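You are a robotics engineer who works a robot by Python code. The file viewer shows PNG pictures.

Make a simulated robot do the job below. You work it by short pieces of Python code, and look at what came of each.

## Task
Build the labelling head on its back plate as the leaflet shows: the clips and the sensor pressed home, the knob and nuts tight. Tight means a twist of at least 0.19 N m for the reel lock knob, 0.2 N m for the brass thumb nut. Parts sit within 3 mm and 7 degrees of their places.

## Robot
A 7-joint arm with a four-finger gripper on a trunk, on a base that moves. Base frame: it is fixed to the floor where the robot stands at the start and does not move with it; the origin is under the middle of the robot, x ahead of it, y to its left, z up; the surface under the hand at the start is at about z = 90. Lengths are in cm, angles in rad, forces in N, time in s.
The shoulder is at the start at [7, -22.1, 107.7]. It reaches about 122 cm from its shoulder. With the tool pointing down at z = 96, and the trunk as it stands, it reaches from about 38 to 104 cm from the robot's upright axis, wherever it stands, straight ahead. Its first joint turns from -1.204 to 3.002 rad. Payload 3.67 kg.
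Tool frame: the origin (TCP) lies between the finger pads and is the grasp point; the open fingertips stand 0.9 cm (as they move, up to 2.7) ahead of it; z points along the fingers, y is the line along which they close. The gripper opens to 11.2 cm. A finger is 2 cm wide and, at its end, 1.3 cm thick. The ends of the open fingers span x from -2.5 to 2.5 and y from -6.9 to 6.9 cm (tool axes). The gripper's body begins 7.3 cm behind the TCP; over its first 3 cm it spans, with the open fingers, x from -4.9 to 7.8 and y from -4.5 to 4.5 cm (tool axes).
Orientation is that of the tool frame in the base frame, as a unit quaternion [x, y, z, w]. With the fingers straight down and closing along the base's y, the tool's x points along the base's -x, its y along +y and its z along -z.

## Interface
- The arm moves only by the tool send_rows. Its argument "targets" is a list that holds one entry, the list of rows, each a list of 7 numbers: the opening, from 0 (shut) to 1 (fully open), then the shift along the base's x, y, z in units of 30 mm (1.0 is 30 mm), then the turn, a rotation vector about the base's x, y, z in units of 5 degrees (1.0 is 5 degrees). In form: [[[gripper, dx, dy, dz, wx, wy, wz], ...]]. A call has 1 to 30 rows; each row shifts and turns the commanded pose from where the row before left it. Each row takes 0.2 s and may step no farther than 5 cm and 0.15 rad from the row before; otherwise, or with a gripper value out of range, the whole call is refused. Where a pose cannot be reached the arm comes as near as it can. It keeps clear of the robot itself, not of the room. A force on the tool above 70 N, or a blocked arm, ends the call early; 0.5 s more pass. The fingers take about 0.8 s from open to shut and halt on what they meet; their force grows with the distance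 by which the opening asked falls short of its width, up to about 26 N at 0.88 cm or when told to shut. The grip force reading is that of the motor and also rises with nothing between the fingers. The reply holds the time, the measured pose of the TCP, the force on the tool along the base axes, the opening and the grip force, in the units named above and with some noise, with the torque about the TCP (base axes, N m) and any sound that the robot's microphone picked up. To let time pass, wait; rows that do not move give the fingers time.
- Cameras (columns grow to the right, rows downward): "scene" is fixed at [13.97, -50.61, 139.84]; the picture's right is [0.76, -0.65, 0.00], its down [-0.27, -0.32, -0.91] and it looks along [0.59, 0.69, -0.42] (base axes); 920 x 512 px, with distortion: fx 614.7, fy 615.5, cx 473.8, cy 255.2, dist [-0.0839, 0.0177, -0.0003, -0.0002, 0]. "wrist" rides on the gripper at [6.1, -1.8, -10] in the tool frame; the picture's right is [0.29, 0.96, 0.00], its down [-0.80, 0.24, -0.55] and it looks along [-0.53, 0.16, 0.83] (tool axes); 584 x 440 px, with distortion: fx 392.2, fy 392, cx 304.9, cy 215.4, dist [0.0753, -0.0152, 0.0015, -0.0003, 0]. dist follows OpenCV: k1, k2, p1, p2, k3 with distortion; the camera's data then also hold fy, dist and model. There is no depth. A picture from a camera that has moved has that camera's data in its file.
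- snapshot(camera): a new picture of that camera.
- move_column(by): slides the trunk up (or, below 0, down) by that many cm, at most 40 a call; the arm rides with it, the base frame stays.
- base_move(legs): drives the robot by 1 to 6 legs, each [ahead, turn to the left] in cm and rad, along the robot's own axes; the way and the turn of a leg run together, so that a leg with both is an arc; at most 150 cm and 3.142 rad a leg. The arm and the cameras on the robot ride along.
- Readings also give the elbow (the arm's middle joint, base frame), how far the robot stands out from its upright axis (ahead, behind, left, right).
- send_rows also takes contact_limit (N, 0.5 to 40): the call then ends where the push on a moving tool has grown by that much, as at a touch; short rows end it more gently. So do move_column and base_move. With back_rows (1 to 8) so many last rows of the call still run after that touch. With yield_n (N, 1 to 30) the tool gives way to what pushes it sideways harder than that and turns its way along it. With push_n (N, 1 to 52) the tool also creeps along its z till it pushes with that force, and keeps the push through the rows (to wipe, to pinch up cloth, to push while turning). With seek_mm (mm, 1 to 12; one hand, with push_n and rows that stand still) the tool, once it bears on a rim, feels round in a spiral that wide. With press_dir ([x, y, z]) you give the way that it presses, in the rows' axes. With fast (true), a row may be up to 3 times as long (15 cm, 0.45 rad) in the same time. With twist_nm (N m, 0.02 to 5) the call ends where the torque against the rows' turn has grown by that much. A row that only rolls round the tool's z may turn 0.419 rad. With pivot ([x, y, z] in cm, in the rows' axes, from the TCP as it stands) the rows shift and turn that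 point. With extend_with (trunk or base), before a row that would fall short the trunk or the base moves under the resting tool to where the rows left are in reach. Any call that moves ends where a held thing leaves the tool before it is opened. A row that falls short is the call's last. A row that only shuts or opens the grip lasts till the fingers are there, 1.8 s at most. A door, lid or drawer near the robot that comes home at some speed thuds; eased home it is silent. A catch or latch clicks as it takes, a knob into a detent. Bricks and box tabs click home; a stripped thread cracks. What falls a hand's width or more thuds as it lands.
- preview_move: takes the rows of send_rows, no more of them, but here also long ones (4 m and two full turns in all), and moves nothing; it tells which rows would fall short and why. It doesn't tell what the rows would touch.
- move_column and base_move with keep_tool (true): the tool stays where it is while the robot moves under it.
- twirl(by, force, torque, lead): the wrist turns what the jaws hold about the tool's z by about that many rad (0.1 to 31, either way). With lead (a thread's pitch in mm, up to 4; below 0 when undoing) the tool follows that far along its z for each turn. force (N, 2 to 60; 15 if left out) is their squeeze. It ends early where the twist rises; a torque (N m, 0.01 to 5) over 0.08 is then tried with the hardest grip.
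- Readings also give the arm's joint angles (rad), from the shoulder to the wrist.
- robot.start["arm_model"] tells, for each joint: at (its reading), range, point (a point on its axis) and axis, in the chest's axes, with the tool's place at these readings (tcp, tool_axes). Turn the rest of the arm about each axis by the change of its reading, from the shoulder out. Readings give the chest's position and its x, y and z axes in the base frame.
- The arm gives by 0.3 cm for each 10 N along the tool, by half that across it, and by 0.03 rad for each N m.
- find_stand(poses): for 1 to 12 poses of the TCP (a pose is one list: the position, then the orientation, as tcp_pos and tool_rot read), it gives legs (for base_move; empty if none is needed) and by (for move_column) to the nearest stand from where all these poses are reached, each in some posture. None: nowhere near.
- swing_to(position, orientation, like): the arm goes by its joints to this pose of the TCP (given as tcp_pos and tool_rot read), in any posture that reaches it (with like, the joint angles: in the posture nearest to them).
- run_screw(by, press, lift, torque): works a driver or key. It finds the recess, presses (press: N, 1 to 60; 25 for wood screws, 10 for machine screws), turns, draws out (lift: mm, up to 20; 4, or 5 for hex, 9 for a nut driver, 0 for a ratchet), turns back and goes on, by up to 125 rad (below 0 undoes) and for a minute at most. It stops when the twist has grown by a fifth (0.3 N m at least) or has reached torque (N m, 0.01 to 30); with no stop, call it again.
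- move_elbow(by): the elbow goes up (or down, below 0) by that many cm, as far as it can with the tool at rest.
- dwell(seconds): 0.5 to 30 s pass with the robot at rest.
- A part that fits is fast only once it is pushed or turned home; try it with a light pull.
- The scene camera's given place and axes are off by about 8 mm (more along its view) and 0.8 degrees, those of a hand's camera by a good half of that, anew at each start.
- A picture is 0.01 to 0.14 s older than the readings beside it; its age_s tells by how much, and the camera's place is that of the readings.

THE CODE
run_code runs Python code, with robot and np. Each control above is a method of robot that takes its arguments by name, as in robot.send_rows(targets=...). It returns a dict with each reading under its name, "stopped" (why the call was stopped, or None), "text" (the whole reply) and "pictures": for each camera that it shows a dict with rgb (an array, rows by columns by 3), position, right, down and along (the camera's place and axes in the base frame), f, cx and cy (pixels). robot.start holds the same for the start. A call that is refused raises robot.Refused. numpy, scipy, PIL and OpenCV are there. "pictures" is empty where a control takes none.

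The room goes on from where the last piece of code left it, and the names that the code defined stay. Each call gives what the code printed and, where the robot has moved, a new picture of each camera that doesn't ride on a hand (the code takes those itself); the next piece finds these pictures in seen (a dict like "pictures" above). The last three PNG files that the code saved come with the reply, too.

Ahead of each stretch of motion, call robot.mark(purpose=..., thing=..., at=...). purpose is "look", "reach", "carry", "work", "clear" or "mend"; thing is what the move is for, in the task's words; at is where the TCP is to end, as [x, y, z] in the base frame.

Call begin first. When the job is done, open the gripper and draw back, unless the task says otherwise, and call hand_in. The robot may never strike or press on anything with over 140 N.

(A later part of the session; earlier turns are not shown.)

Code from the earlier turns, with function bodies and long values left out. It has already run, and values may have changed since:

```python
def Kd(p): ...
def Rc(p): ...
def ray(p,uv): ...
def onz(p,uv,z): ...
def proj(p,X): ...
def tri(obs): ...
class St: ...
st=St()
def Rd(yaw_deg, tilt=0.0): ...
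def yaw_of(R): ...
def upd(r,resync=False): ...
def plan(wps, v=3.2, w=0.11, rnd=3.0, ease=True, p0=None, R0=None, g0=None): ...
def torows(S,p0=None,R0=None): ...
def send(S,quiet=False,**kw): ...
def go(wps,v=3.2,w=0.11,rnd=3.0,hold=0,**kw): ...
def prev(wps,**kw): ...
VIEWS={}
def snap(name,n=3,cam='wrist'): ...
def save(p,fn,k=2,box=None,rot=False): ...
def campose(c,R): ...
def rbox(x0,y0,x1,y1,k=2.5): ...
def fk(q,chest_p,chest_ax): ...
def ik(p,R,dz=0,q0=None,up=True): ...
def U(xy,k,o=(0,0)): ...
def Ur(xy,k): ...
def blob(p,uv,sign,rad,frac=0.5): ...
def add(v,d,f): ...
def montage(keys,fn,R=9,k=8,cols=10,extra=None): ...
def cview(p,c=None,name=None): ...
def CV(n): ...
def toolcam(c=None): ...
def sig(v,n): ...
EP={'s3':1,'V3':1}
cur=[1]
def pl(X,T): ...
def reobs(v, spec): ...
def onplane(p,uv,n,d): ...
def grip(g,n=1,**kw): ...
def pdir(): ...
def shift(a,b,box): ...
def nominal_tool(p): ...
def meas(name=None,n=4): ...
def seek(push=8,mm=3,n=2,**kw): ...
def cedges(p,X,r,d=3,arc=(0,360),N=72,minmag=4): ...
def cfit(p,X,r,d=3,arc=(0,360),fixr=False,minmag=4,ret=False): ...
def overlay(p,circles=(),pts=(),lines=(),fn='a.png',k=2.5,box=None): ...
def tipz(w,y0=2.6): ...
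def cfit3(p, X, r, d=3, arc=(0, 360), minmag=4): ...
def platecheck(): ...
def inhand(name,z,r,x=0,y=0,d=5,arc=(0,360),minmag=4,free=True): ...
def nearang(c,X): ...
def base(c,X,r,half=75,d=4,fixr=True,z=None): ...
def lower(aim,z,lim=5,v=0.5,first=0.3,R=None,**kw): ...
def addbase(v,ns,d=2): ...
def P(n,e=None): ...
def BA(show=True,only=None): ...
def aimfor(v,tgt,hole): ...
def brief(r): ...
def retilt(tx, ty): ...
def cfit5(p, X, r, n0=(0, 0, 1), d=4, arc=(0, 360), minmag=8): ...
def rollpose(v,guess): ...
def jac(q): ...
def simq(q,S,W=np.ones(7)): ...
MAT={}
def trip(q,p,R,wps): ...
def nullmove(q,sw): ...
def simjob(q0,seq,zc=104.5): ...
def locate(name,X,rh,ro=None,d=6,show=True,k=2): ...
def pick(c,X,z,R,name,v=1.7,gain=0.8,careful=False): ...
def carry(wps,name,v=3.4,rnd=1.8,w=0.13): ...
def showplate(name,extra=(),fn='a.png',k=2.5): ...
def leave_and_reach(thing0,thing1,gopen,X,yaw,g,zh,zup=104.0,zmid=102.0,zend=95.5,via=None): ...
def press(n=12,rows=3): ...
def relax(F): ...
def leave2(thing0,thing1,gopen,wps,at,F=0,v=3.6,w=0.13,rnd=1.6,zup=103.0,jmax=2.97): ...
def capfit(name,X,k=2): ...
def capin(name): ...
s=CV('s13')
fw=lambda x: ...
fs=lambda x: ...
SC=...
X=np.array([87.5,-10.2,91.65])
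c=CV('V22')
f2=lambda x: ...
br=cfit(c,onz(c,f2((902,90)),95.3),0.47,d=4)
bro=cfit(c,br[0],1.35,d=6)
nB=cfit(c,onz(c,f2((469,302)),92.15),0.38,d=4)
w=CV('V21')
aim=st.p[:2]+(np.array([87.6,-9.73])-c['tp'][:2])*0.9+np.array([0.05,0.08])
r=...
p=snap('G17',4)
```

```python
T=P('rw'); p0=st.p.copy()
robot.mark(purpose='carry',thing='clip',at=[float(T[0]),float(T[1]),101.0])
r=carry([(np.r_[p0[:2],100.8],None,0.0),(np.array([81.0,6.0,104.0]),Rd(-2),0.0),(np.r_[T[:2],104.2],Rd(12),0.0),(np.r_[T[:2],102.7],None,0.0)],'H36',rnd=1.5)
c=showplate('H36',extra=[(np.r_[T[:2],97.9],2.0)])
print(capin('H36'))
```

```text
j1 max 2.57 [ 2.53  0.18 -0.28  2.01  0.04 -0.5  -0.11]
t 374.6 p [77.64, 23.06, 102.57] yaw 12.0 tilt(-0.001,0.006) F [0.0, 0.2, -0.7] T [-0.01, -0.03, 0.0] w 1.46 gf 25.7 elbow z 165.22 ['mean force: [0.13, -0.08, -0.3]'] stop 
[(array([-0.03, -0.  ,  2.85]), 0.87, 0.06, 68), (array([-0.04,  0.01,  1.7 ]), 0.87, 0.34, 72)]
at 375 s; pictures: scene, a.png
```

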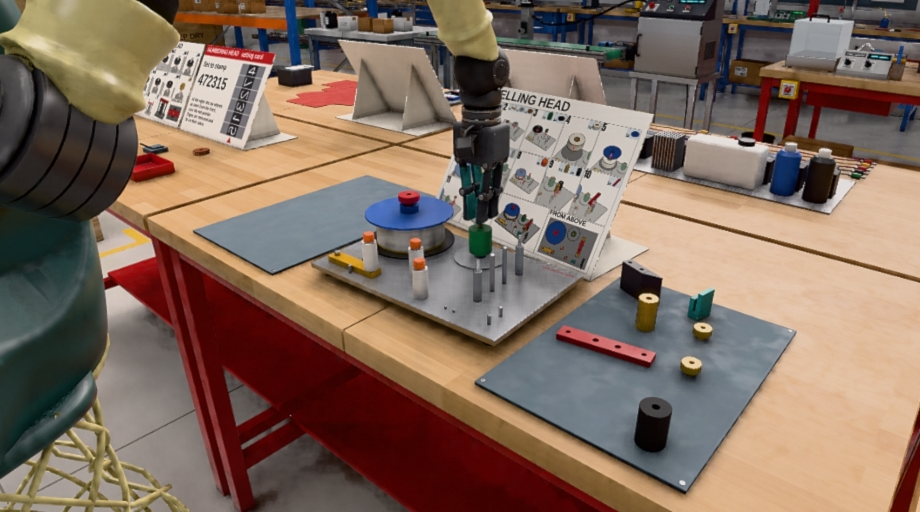

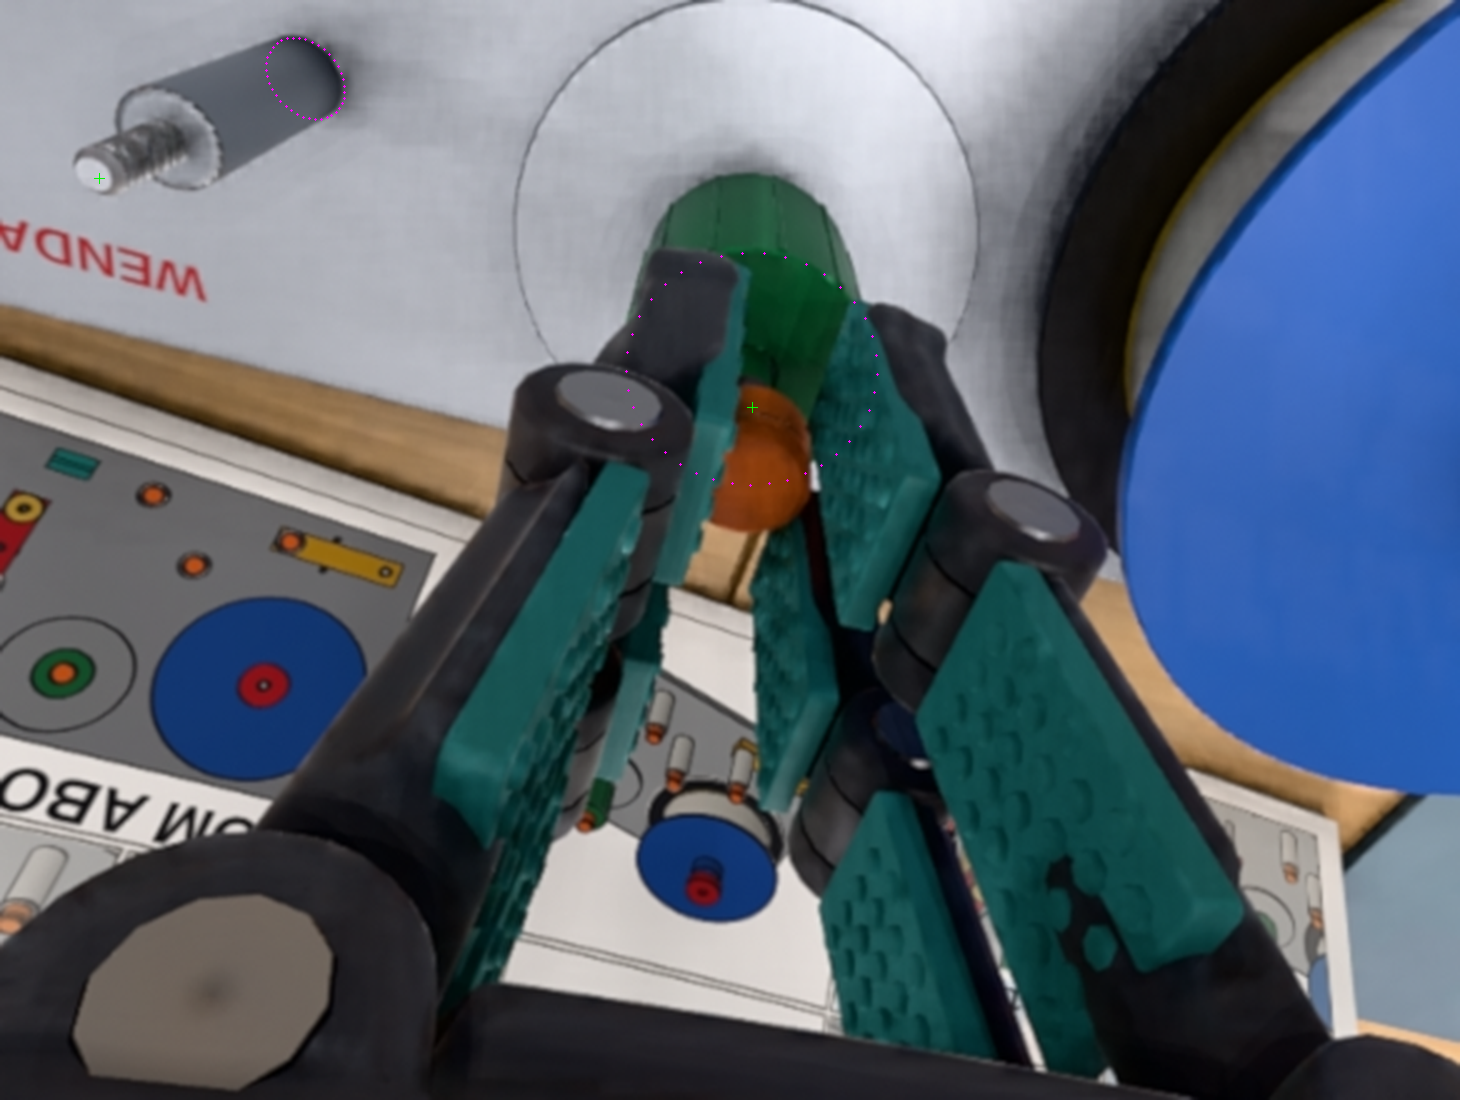

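```python
add('H36',dict(b2=(93,174,1,9)),lambda x:U(x,2.5)); addbase('H36',['b2'],d=3)
BA(only=['H36'])
c=CV('H36'); T=P('rw'); a=nearang(c,T)
print('disc',cfit(c,np.r_[T[:2],92.6],4.6,d=8,arc=(a-110,a+110)),'core top',cfit(c,np.r_[T[:2],97.9],2.0,d=3,arc=(a-50,a+5),fixr=True),'core foot',cfit(c,np.r_[T[:2],92.7],2.0,d=4,arc=(a-70,a+50),fixr=True),T)
print(aimfor('H36',T,[-0.06,0,2.85]))
save(VIEWS['H36'],'a.png',k=6,box=(240,50,380,220))
```

```text
cost 133.2 n 444 wt [ 0.43 -0.09  0.02] [0.03 0.02 0.06] wr [-0.61 -0.14  0.01] [0.05 0.06 0.05] T {1: (array([ 0.88, -1.17]), 1.71)}
H36 [ 0.02  0.04 -0.02] [-0.01  0.    0.  ]
b2 [78.45 14.33 99.22] [0.04 0.04 0.06] H36(0.2,0.1) H36_b(-0.2,-0.1) H7(0.5,0.1) H7_b(-0.4,-0.1) H9(0.3,-0.1) H9_b(-0.3,0.0) V1(-0.1,1.1) V1_b(-0.0,-0.2) V2(-0.2,1.9) V2_b(0.2,-0.4) s2(0.3,-1.3) s3(-0.0,-0.4) w0_b(-0.1,-0.4)
disc (array([77.41, 22.98, 92.6 ]), 4.603, 0.1, 65) core top (array([77.42, 23.09, 97.9 ]), 2.0, 0.36, 72) core foot (array([77.6 , 23.09, 92.7 ]), 2.0, 0.21, 72) [77.45 23.04 98.95]
off [-0.24 -0.11] tool-cmd [ 0.19  0.08 -0.27]
[77.2  22.93]
at 375 s; pictures: a.png
```

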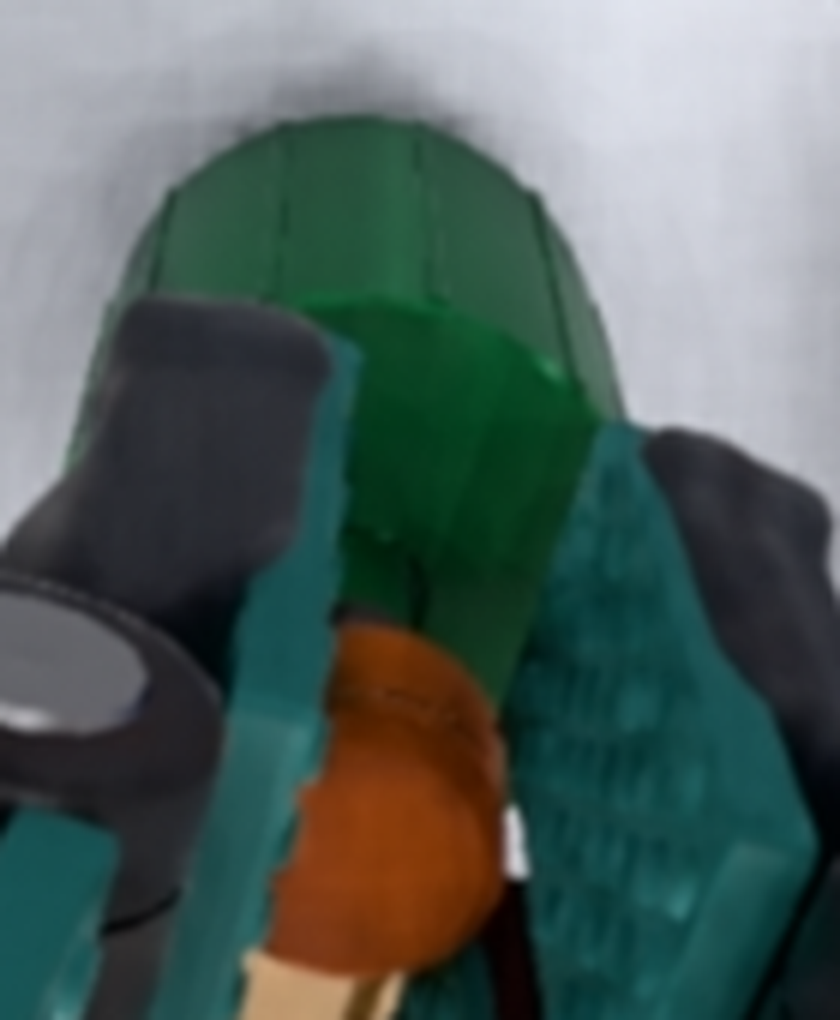

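```python
robot.mark(purpose='work',thing='clip',at=[77.4,23.04,101.05])
r=lower([77.24,22.94],100.4,lim=12,v=0.3,first=0.15)
print([l for l in r['text'].split('\n') if 'heard' in l])
tp,Rt=meas('H37',4); print(tp); save(VIEWS['H37'],'a.png',k=4,box=(220,80,400,260)); print(capin('H37'))
```

```text
t 377.0 p [77.4, 22.92, 101.16] yaw 12.1 tilt(0.004,0.004) F [-0.2, -0.1, 2.0] T [-0.07, -0.02, 0.0] w 1.46 gf 25.6 elbow z 164.48 ['heard: snap'] stop stopped in row 9: the force on the tool changed by as much as was asked; the commanded pose now lies on the ro
['heard: snap']
[ 77.34  23.01 101.09]
[(array([-0.03,  0.01,  2.85]), 0.87, 0.04, 68), (array([-0.26, -0.14,  1.7 ]), 0.87, 0.67, 70)]
at 377 s; pictures: scene, a.png
```

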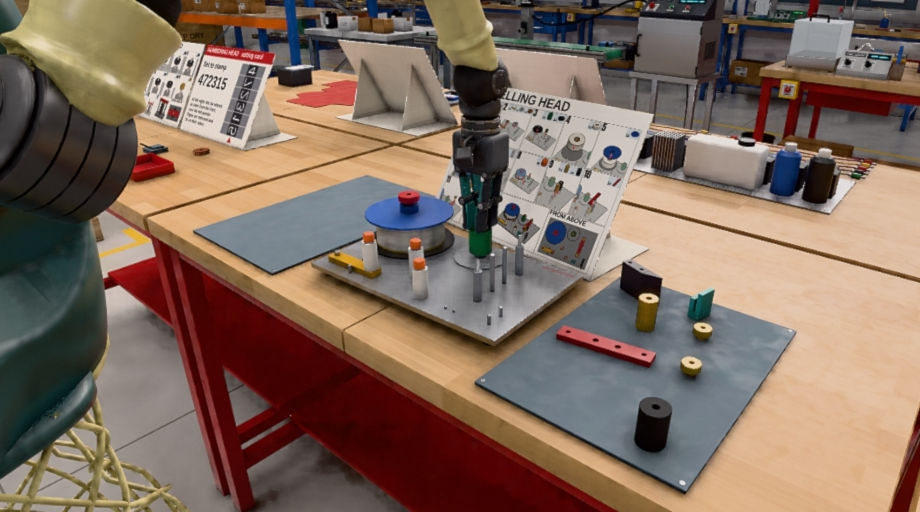

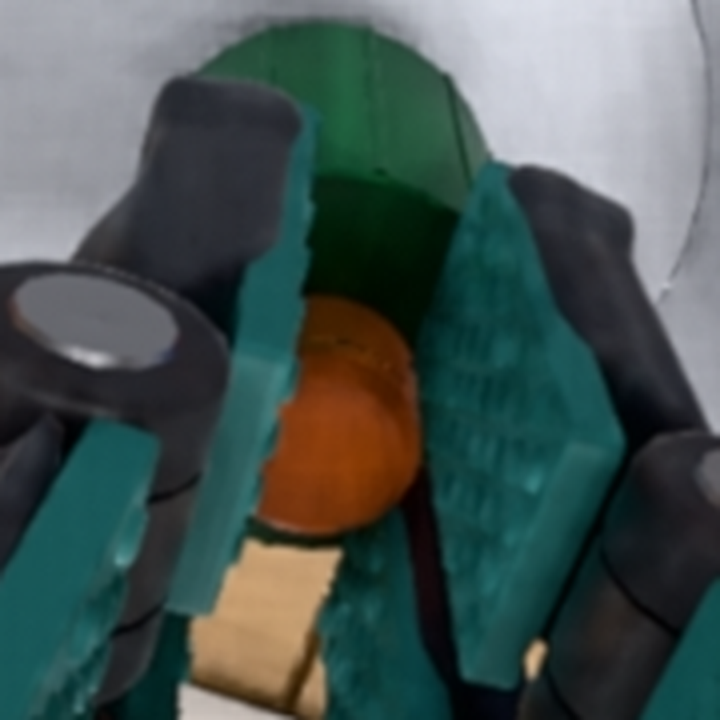

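```python
save(VIEWS['L2'],'a.png',k=2.5,rot=True); save(VIEWS['L1'],'b.png',k=2.5,rot=True); save(VIEWS['H37'],'c.png',k=2.5,rot=True)
```

```text
at 377 s; pictures: a.png, b.png, c.png
```

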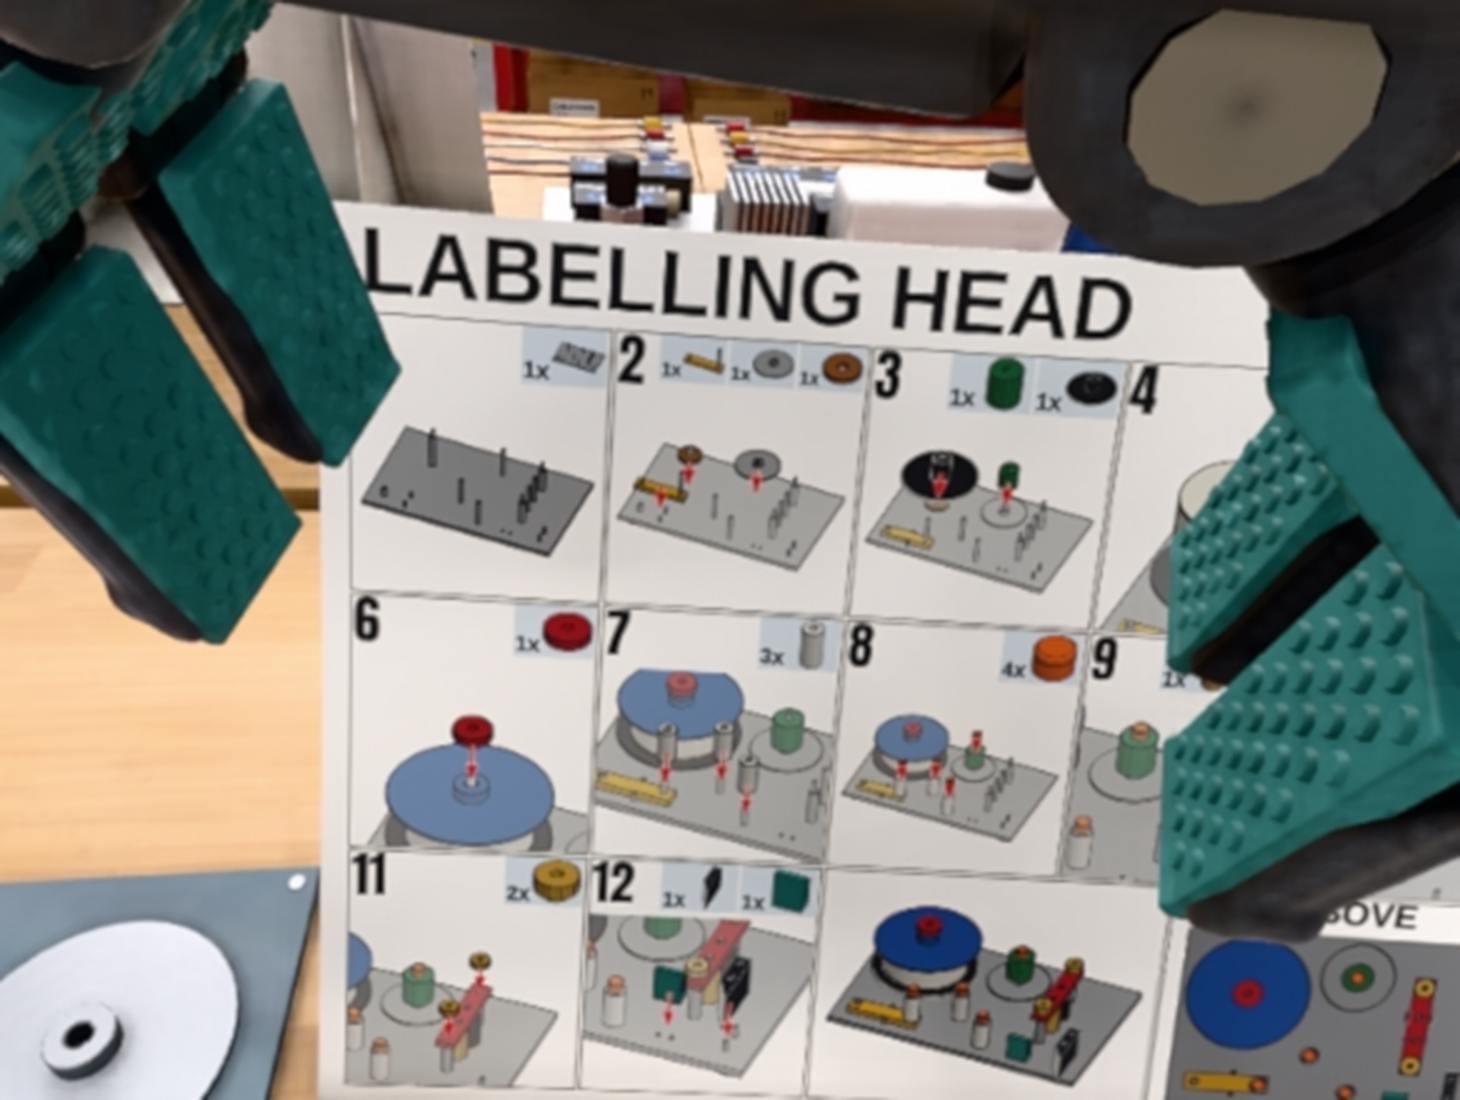

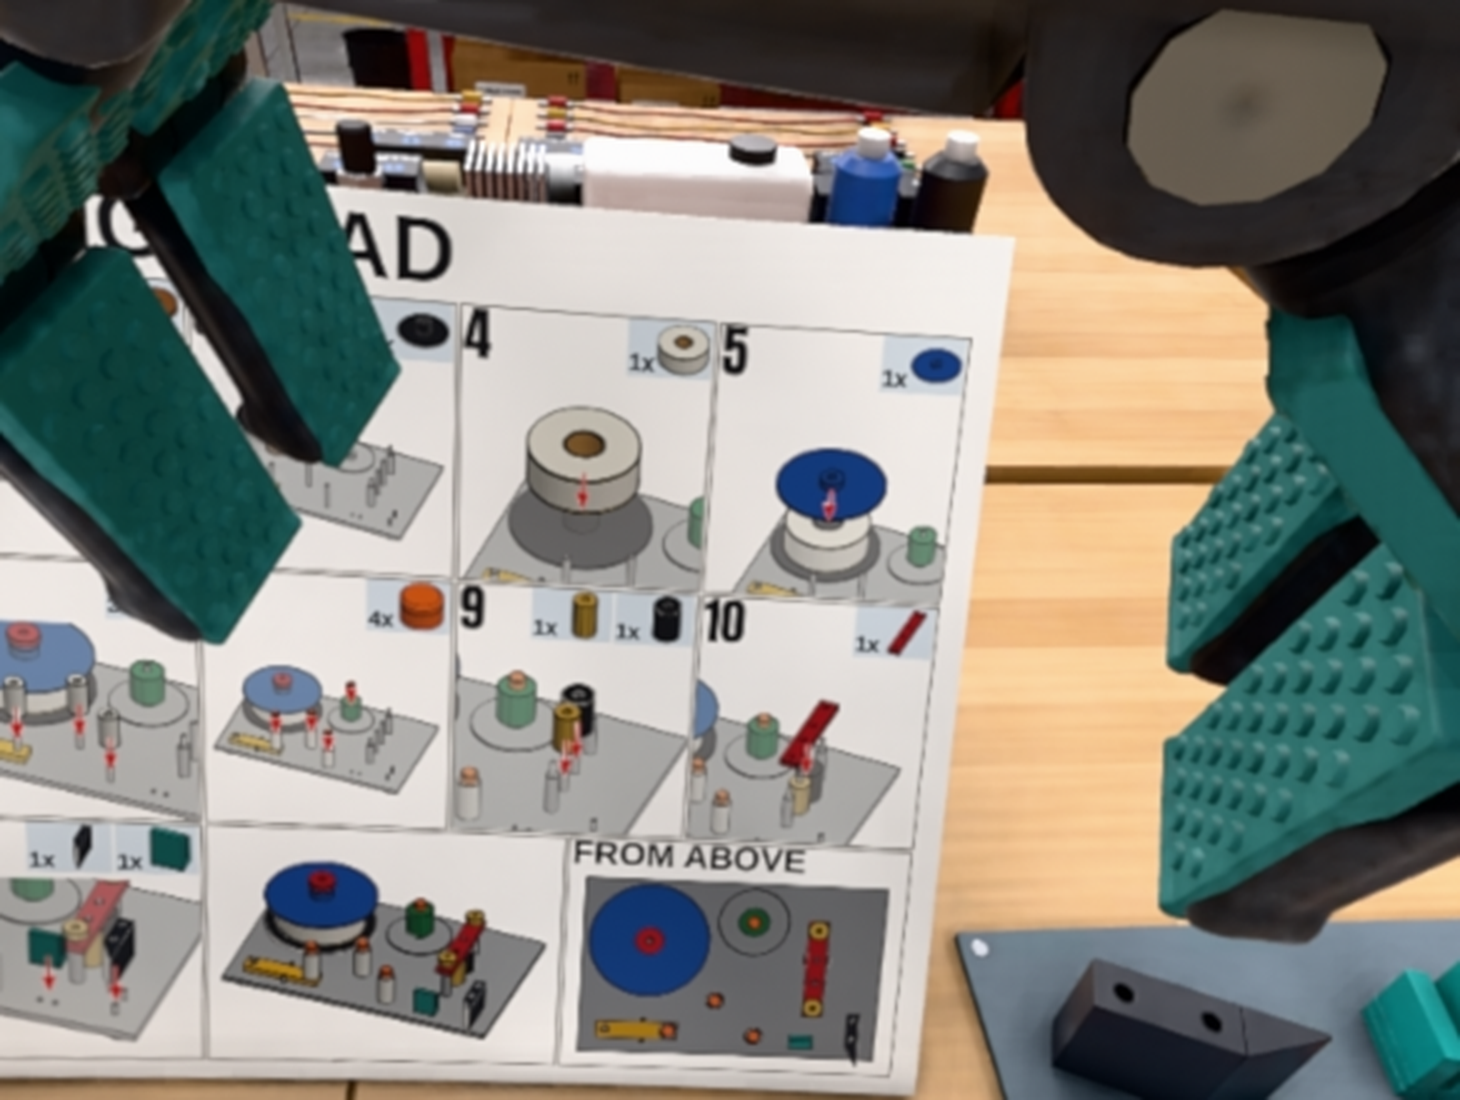

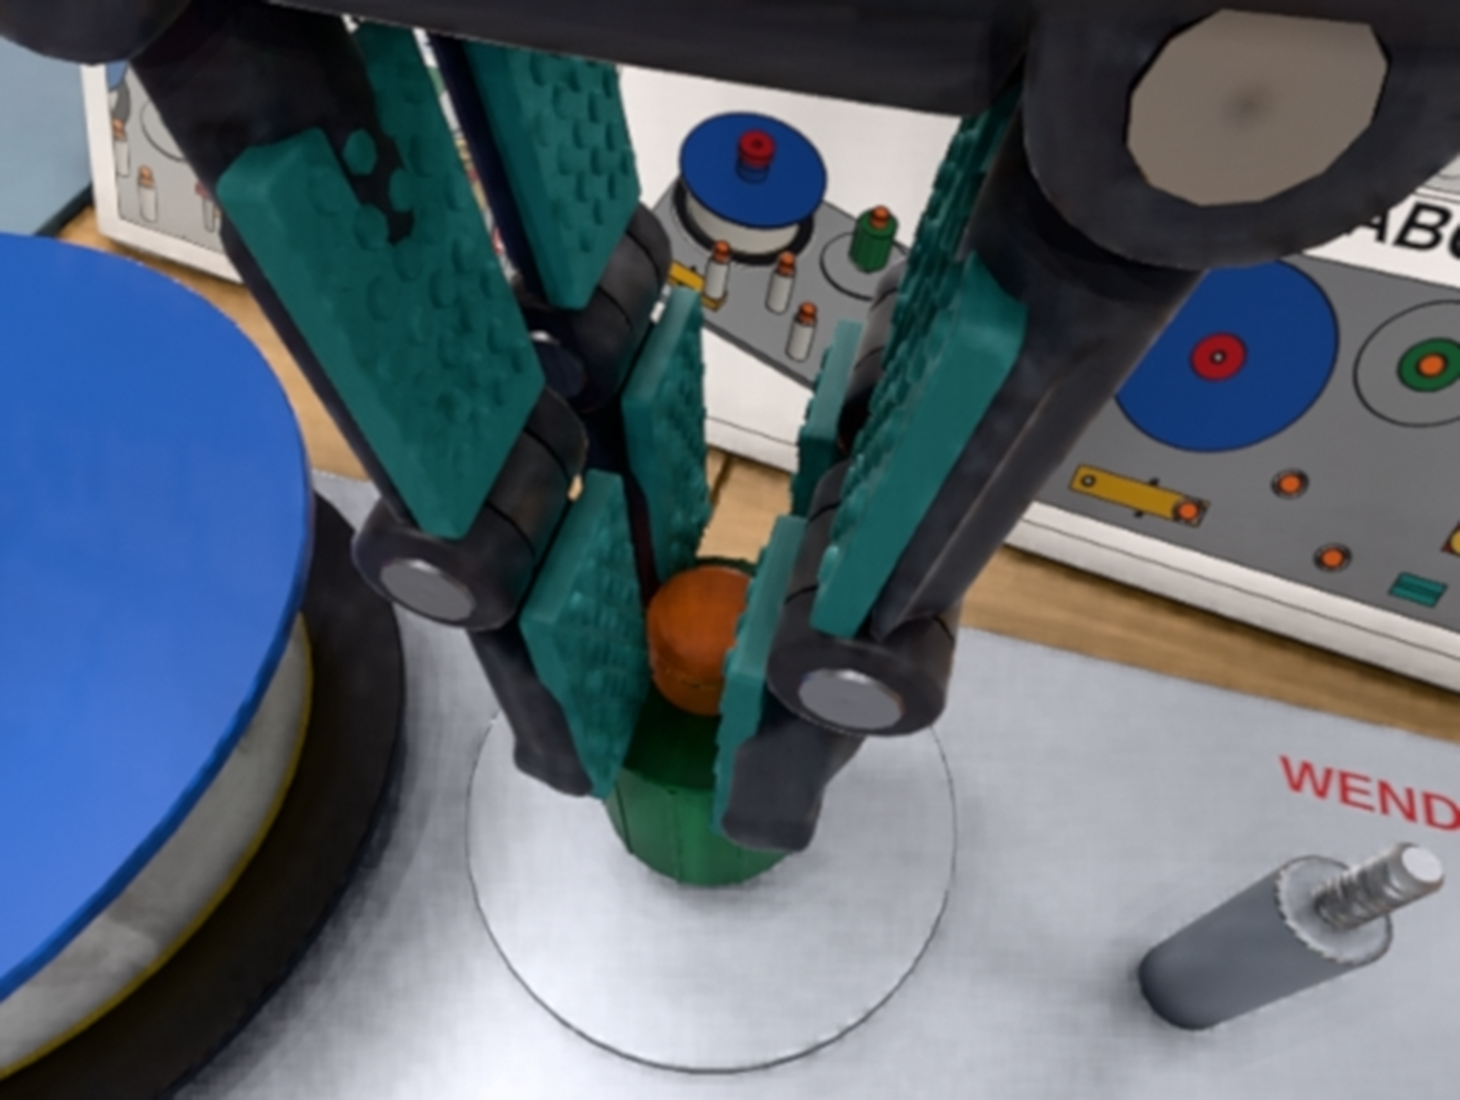

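```python
X=np.array([83.29,-7.85,95.3]); MAT['br']=X
r=leave2('clip','brass roller',0.27,[(np.array([79.5,11.5,103.8]),Rd(12),0.33),(np.r_[X[:2]+[-0.4,2.0],101.5],Rd(12),0.37),(np.r_[X[:2],100.6],None,0.37),(np.r_[X[:2],99.4],None,0.37)],np.r_[X[:2],95.5],F=0,zup=103.9)
if r:
    c,f,g=locate('V23',X,0.49,1.38); print(st.last['joint angles']); platecheck();
```

```text
j1 max 2.59 [ 2.57  0.59 -0.59  1.77 -0.16 -0.59 -0.42]
t 377.6 p [77.37, 22.94, 101.11] yaw 12.1 tilt(0.002,0.004) F [0.5, 0.1, 0.0] T [0.0, -0.02, 0.02] w 3.07 gf 0.0 elbow z 164.57 ['mean force: [-0.48, 0.16, 0.37]'] stop 
t 380.4 p [83.45, -7.94, 99.29] yaw 11.9 tilt(-0.000,0.004) F [-0.3, -0.4, -0.5] T [-0.04, 0.04, -0.01] w 4.05 gf 0.1 elbow z 159.36 ['mean force: [0.3, -0.08, -0.38]'] stop 
seen (array([83.35, -7.9 , 95.3 ]), 0.489, 0.09, 72) (array([83.35, -7.91, 95.3 ]), 1.377, 0.19, 72) moved [ 0.06 -0.05  0.  ] tool [83.48 -7.9  99.26] cmd [83.29 -7.85 99.4 ]
[2.571, 0.597, -0.59, 1.759, -0.157, -0.593, -0.422]
plate {'cFR': array([-0.12, -0.01], dtype=float32), 'pins': array([0.07, 0.06], dtype=float32), 'cFL': array([-0.04,  0.18], dtype=float32), 'cBR': array([-0.08,  0.08], dtype=float32)}
at 380 s; pictures: scene, a.png
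```

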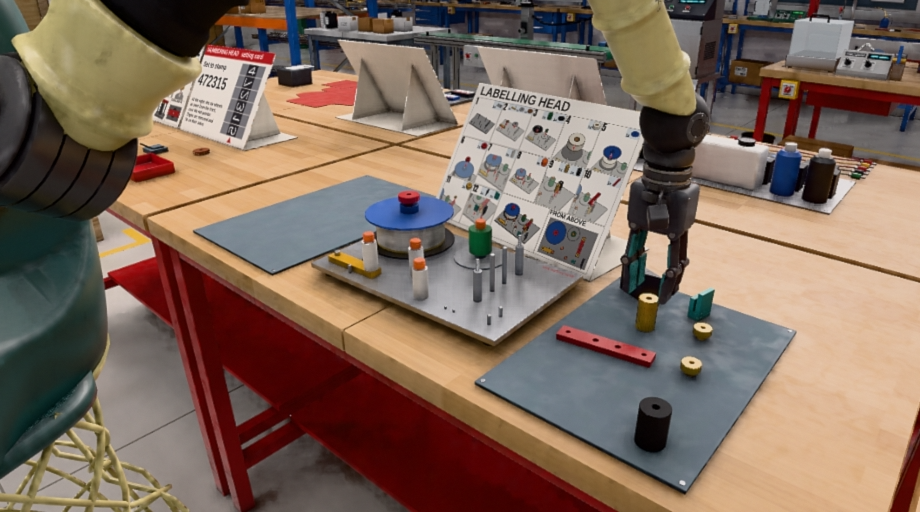

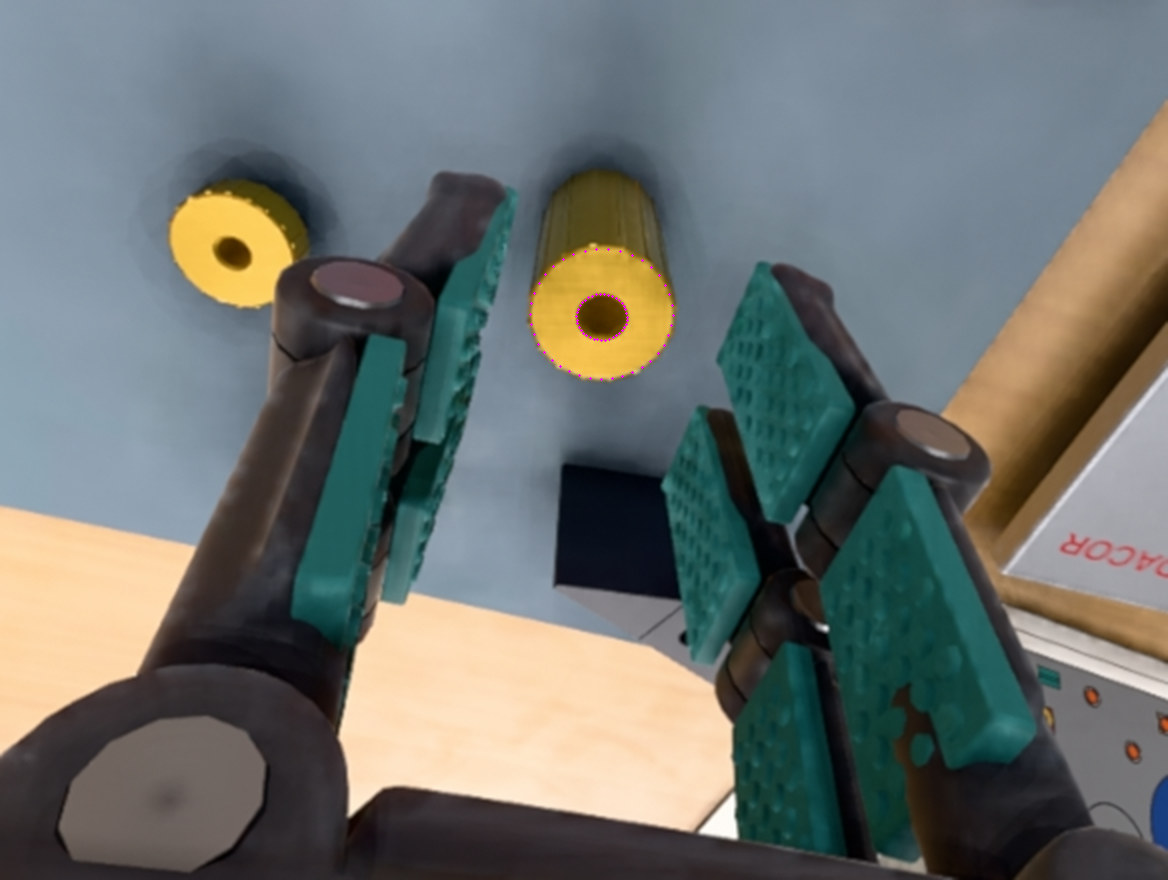

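```python
r=pick(c,g[0],95.5,Rd(12),'G18')
print(inhand('G18',0.15,1.38,d=6), inhand('G18',0.15,0.49,d=6))
if 2.2<r['width']<2.9:
    T=P('n1'); p0=st.p.copy()
    robot.mark(purpose='carry',thing='brass roller',at=[float(T[0]),float(T[1]),97.3])
    r=carry([(np.r_[p0[:2],101.0],None,0.0),(np.r_[T[0]+3.5,T[1]-7,105.4],Rd(12),0.0),(np.r_[T[:2],105.4],Rd(12),0.0),(np.r_[T[:2],104.3],None,0.0)],'H38')
    c=showplate('H38')
    print(inhand('H38',0.15,1.38,d=6), inhand('H38',0.15,0.49,d=6,free=False), inhand('H38',4.95,1.38,d=4,arc=(-50,50),free=False))
```

```text
t 381.6 p [83.37, -7.96, 95.31] yaw 11.9 tilt(-0.003,0.006) F [0.5, -0.6, 0.2] T [-0.01, 0.01, 0.01] w 4.05 gf 0.0 elbow z 157.09 [] stop 
t 382.6 p [83.22, -7.89, 95.4] yaw 11.9 tilt(-0.001,0.006) F [-0.1, -1.1, -0.8] T [-0.04, -0.06, -0.02] w 2.56 gf 25.7 elbow z 157.09 ['mean force: [-0.49, -0.41, 0.25]'] stop 
tool [83.31 -7.89 95.32]
(array([-0.09,  0.06,  0.05]), 0.14, 72) (array([-0.08,  0.05,  0.03]), 0.07, 72)
j1 max 2.69 [ 2.67  0.26 -0.44  2.17 -0.04 -0.43 -0.21]
t 385.6 p [71.43, 12.74, 104.08] yaw 11.9 tilt(0.002,0.004) F [0.4, -0.7, -2.3] T [-0.02, -0.04, -0.01] w 2.56 gf 25.9 elbow z 168.68 ['mean force: [0.03, 0.15, -2.59]'] stop 
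(array([-0.11,  0.06,  0.07]), 0.1, 72) (array([-0.16,  0.07,  0.15]), 0.496, 0.06, 72) (array([-0.07,  0.01,  4.95]), 1.424, 0.18, 72)
at 386 s; pictures: scene, a.png
```

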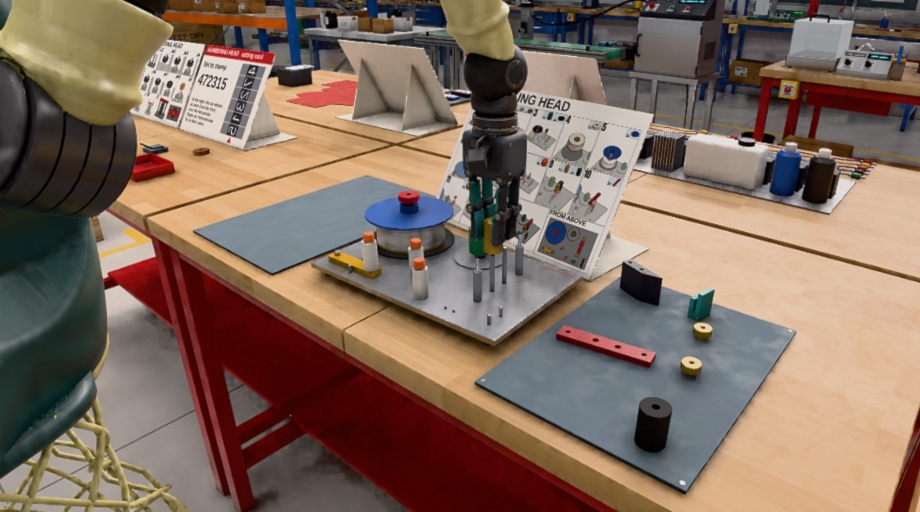

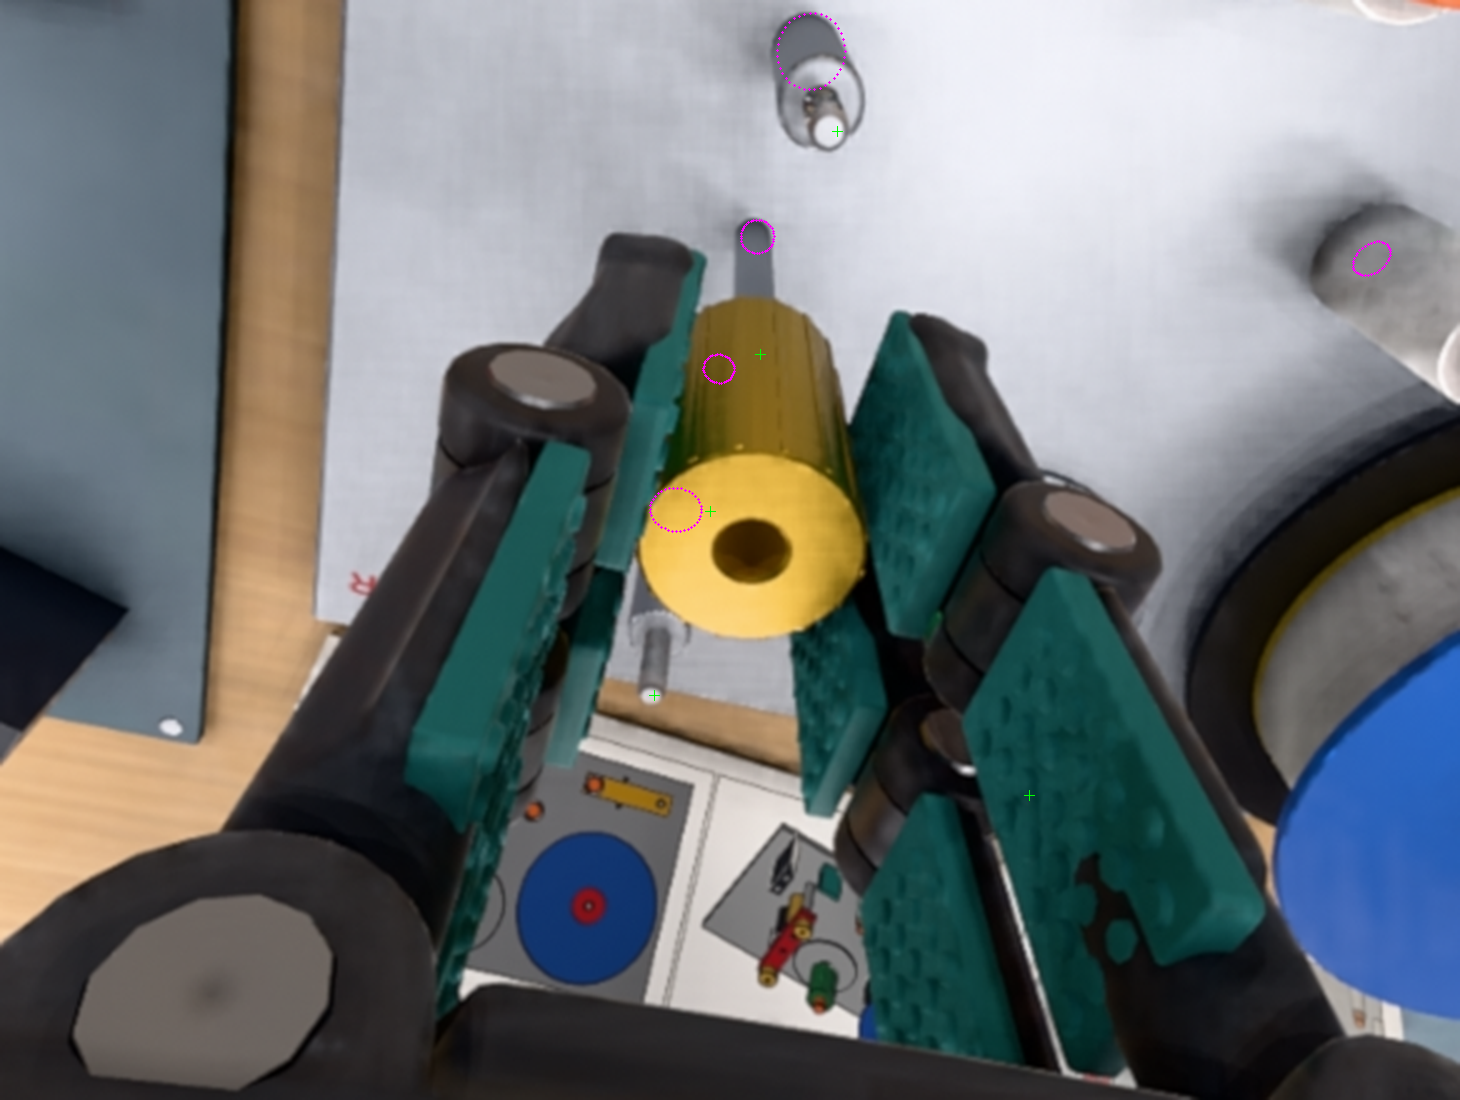

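```python
add('H38',dict(b1=(828,131,1,8),b2=(651,695,1,6)),lambda x:U(x,2.5)); addbase('H38',['b1','n1'],d=3)
BA(only=['H38'])
print(aimfor('H38',P('n1'),[-0.07,0.02,4.9]))
```

```text
cost 134.6 n 452 wt [ 0.43 -0.09  0.02] [0.03 0.02 0.06] wr [-0.61 -0.14  0.02] [0.05 0.06 0.05] T {1: (array([ 0.88, -1.17]), 1.72)}
H38 [-0.03  0.08 -0.01] [ 0.02 -0.   -0.02]
b1 [67.51 12.01 99.22] [0.03 0.04 0.06] H27(-0.5,0.2) H27_b(0.3,0.1) H28_b(0.0,-0.1) H29(0.5,-0.7) H29_b(-0.4,-0.3) H38(0.1,-0.2) H38_b(0.2,-0.0) V1_b(0.3,0.2) V2(-0.3,2.2) V2_b(-0.4,-0.2) V3b_b(-0.2,-0.2) s2(0.4,-0.0) s3(0.6,-0.3) w0(0.3,0.8) w0_b(-0.1,-0.0)
b2 [78.45 14.33 99.22] [0.04 0.04 0.06] H36(0.2,0.2) H36_b(-0.2,-0.1) H38(-0.2,-0.2) H7(0.5,0.1) H7_b(-0.4,-0.1) H9(0.3,-0.0) H9_b(-0.3,-0.0) V1(0.1,1.1) V1_b(0.1,-0.2) V2(-0.3,2.0) V2_b(0.2,-0.3) s2(0.2,-1.4) s3(-0.0,-0.5) w0_b(-0.1,-0.4)
n1 [71.18 12.8  98.56] [0.03 0.03 0.06] H27(0.0,-0.2) H27_b(0.4,0.3) H28_b(0.1,0.1) H29(-0.2,-0.8) H29_b(-0.1,0.1) H38_b(-0.0,0.4) V1(-0.9,-0.4) V1_b(0.3,0.1) V2(1.0,0.6) V2_b(-0.3,-0.2) V3b_b(-0.1,-0.2) s2(0.1,0.1) s3(0.2,0.1) w0(0.0,0.4) w0_b(-0.0,-0.1)
off [-0.28 -0.07] tool-cmd [ 0.21 -0.   -0.28]
[70.9  12.74]
at 386 s; pictures: none, as the robot has not moved
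```

```python
r=lower([70.94,12.75],96.7,lim=10,first=0.15)
tp,Rt=meas('H39',4); print(tp); showplate('H39',k=2)
```

```text
t 389.5 p [71.27, 12.81, 97.14] yaw 11.8 tilt(0.002,0.004) F [1.0, -0.2, 0.1] T [-0.01, -0.03, 0.01] w 2.56 gf 25.7 elbow z 164.21 [] stop stopped in row 16: the force on the tool changed by as much as was asked; the commanded pose now lies on the r
[71.23 12.83 97.14]
at 389 s; pictures: scene, a.png
```

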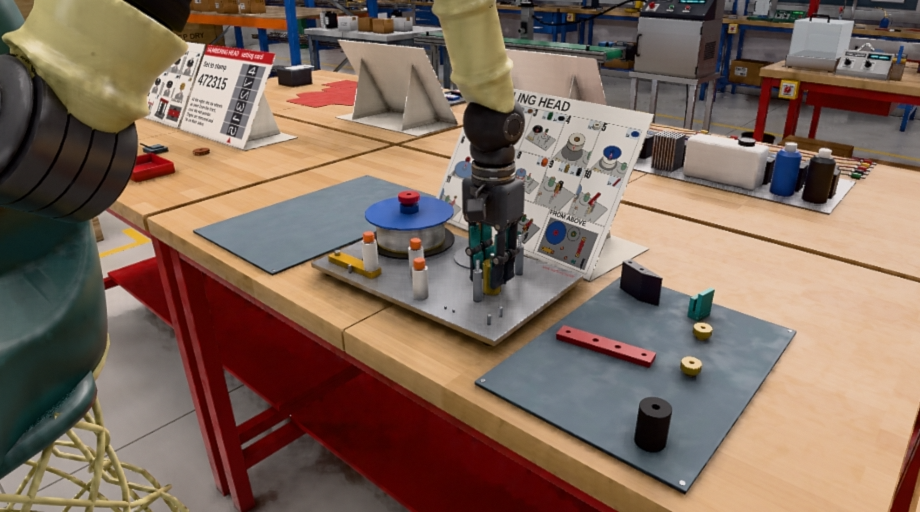

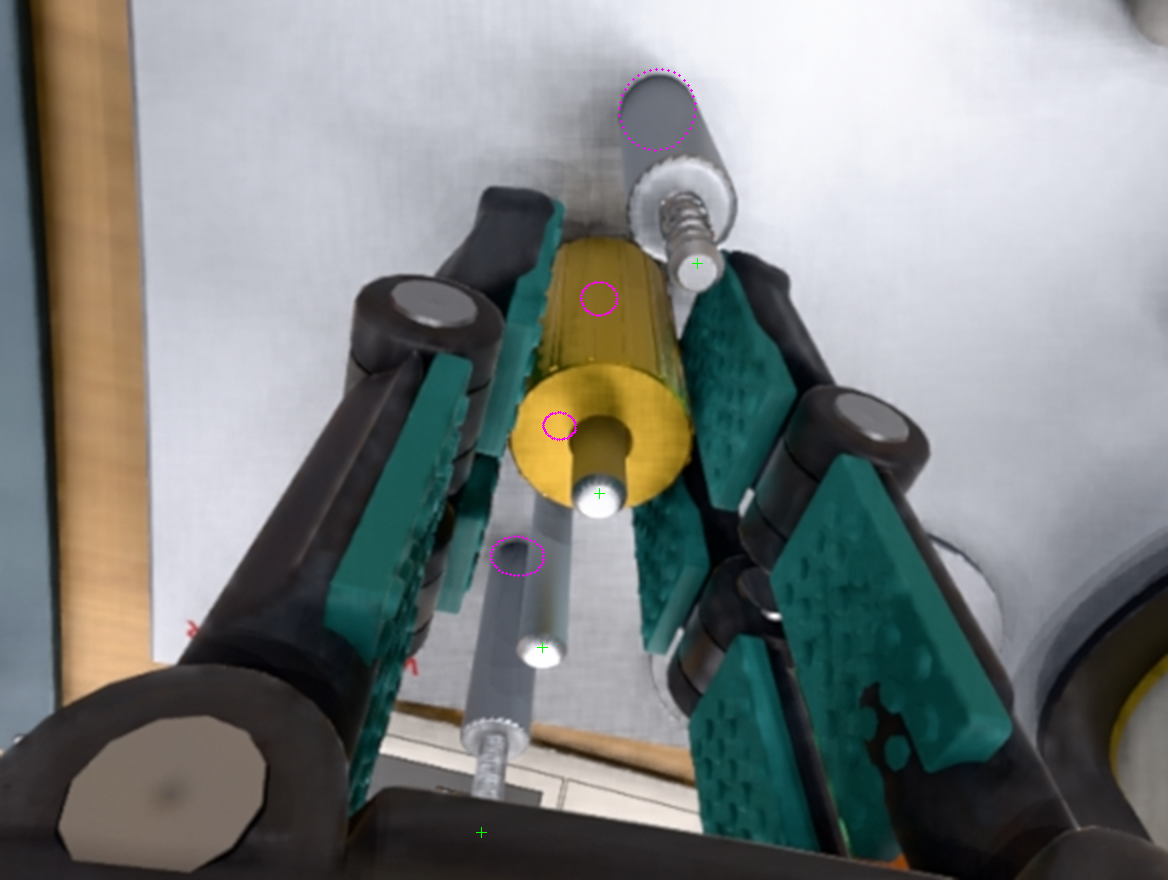

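```python
X=MAT['bk']
r=leave2('brass roller','black roller',0.33,[(np.array([69.5,4.0,103.0]),Rd(4),0.38),(np.r_[X[:2]+[0.4,2.0],101.0],Rd(-15),0.42),(np.r_[X[:2],100.3],None,0.42),(np.r_[X[:2],99.3],None,0.42)],np.r_[X[:2],95.5],F=0,zup=103.2)
if r:
    c,f,g=locate('V24',X,0.49,1.7); print(st.last['joint angles']); platecheck();
```

```text
j1 max 2.86 [ 2.86  0.64 -1.05  2.02 -0.09 -0.43 -0.35]
t 390.0 p [71.05, 12.81, 97.13] yaw 11.8 tilt(0.002,0.004) F [0.0, 0.8, -0.2] T [0.01, -0.01, -0.01] w 3.7 gf 0.0 elbow z 164.21 ['mean force: [0.31, -0.24, -0.07]'] stop 
t 393.7 p [63.96, -23.12, 99.38] yaw -14.9 tilt(0.002,-0.000) F [0.6, 0.2, -0.3] T [0.02, 0.01, 0.01] w 4.69 gf 0.1 elbow z 163.67 ['mean force: [0.27, -0.07, -0.29]'] stop 
seen (array([ 63.73, -23.15,  95.31]), 0.473, 0.13, 72) (array([ 63.68, -23.15,  95.31]), 1.791, 0.17, 72) moved [ 0.04 -0.09  0.  ] tool [ 63.97 -23.17  99.37] cmd [ 63.69 -23.05  99.3 ]
[2.838, 0.628, -1.054, 2.016, -0.035, -0.436, -0.4]
plate {'cFR': array([-0.09,  0.02], dtype=float32), 'pins': array([0.01, 0.19], dtype=float32), 'cFL': array([0.  , 0.07], dtype=float32), 'cBR': array([-0.06,  0.09], dtype=float32)}
at 394 s; pictures: scene, a.png
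```

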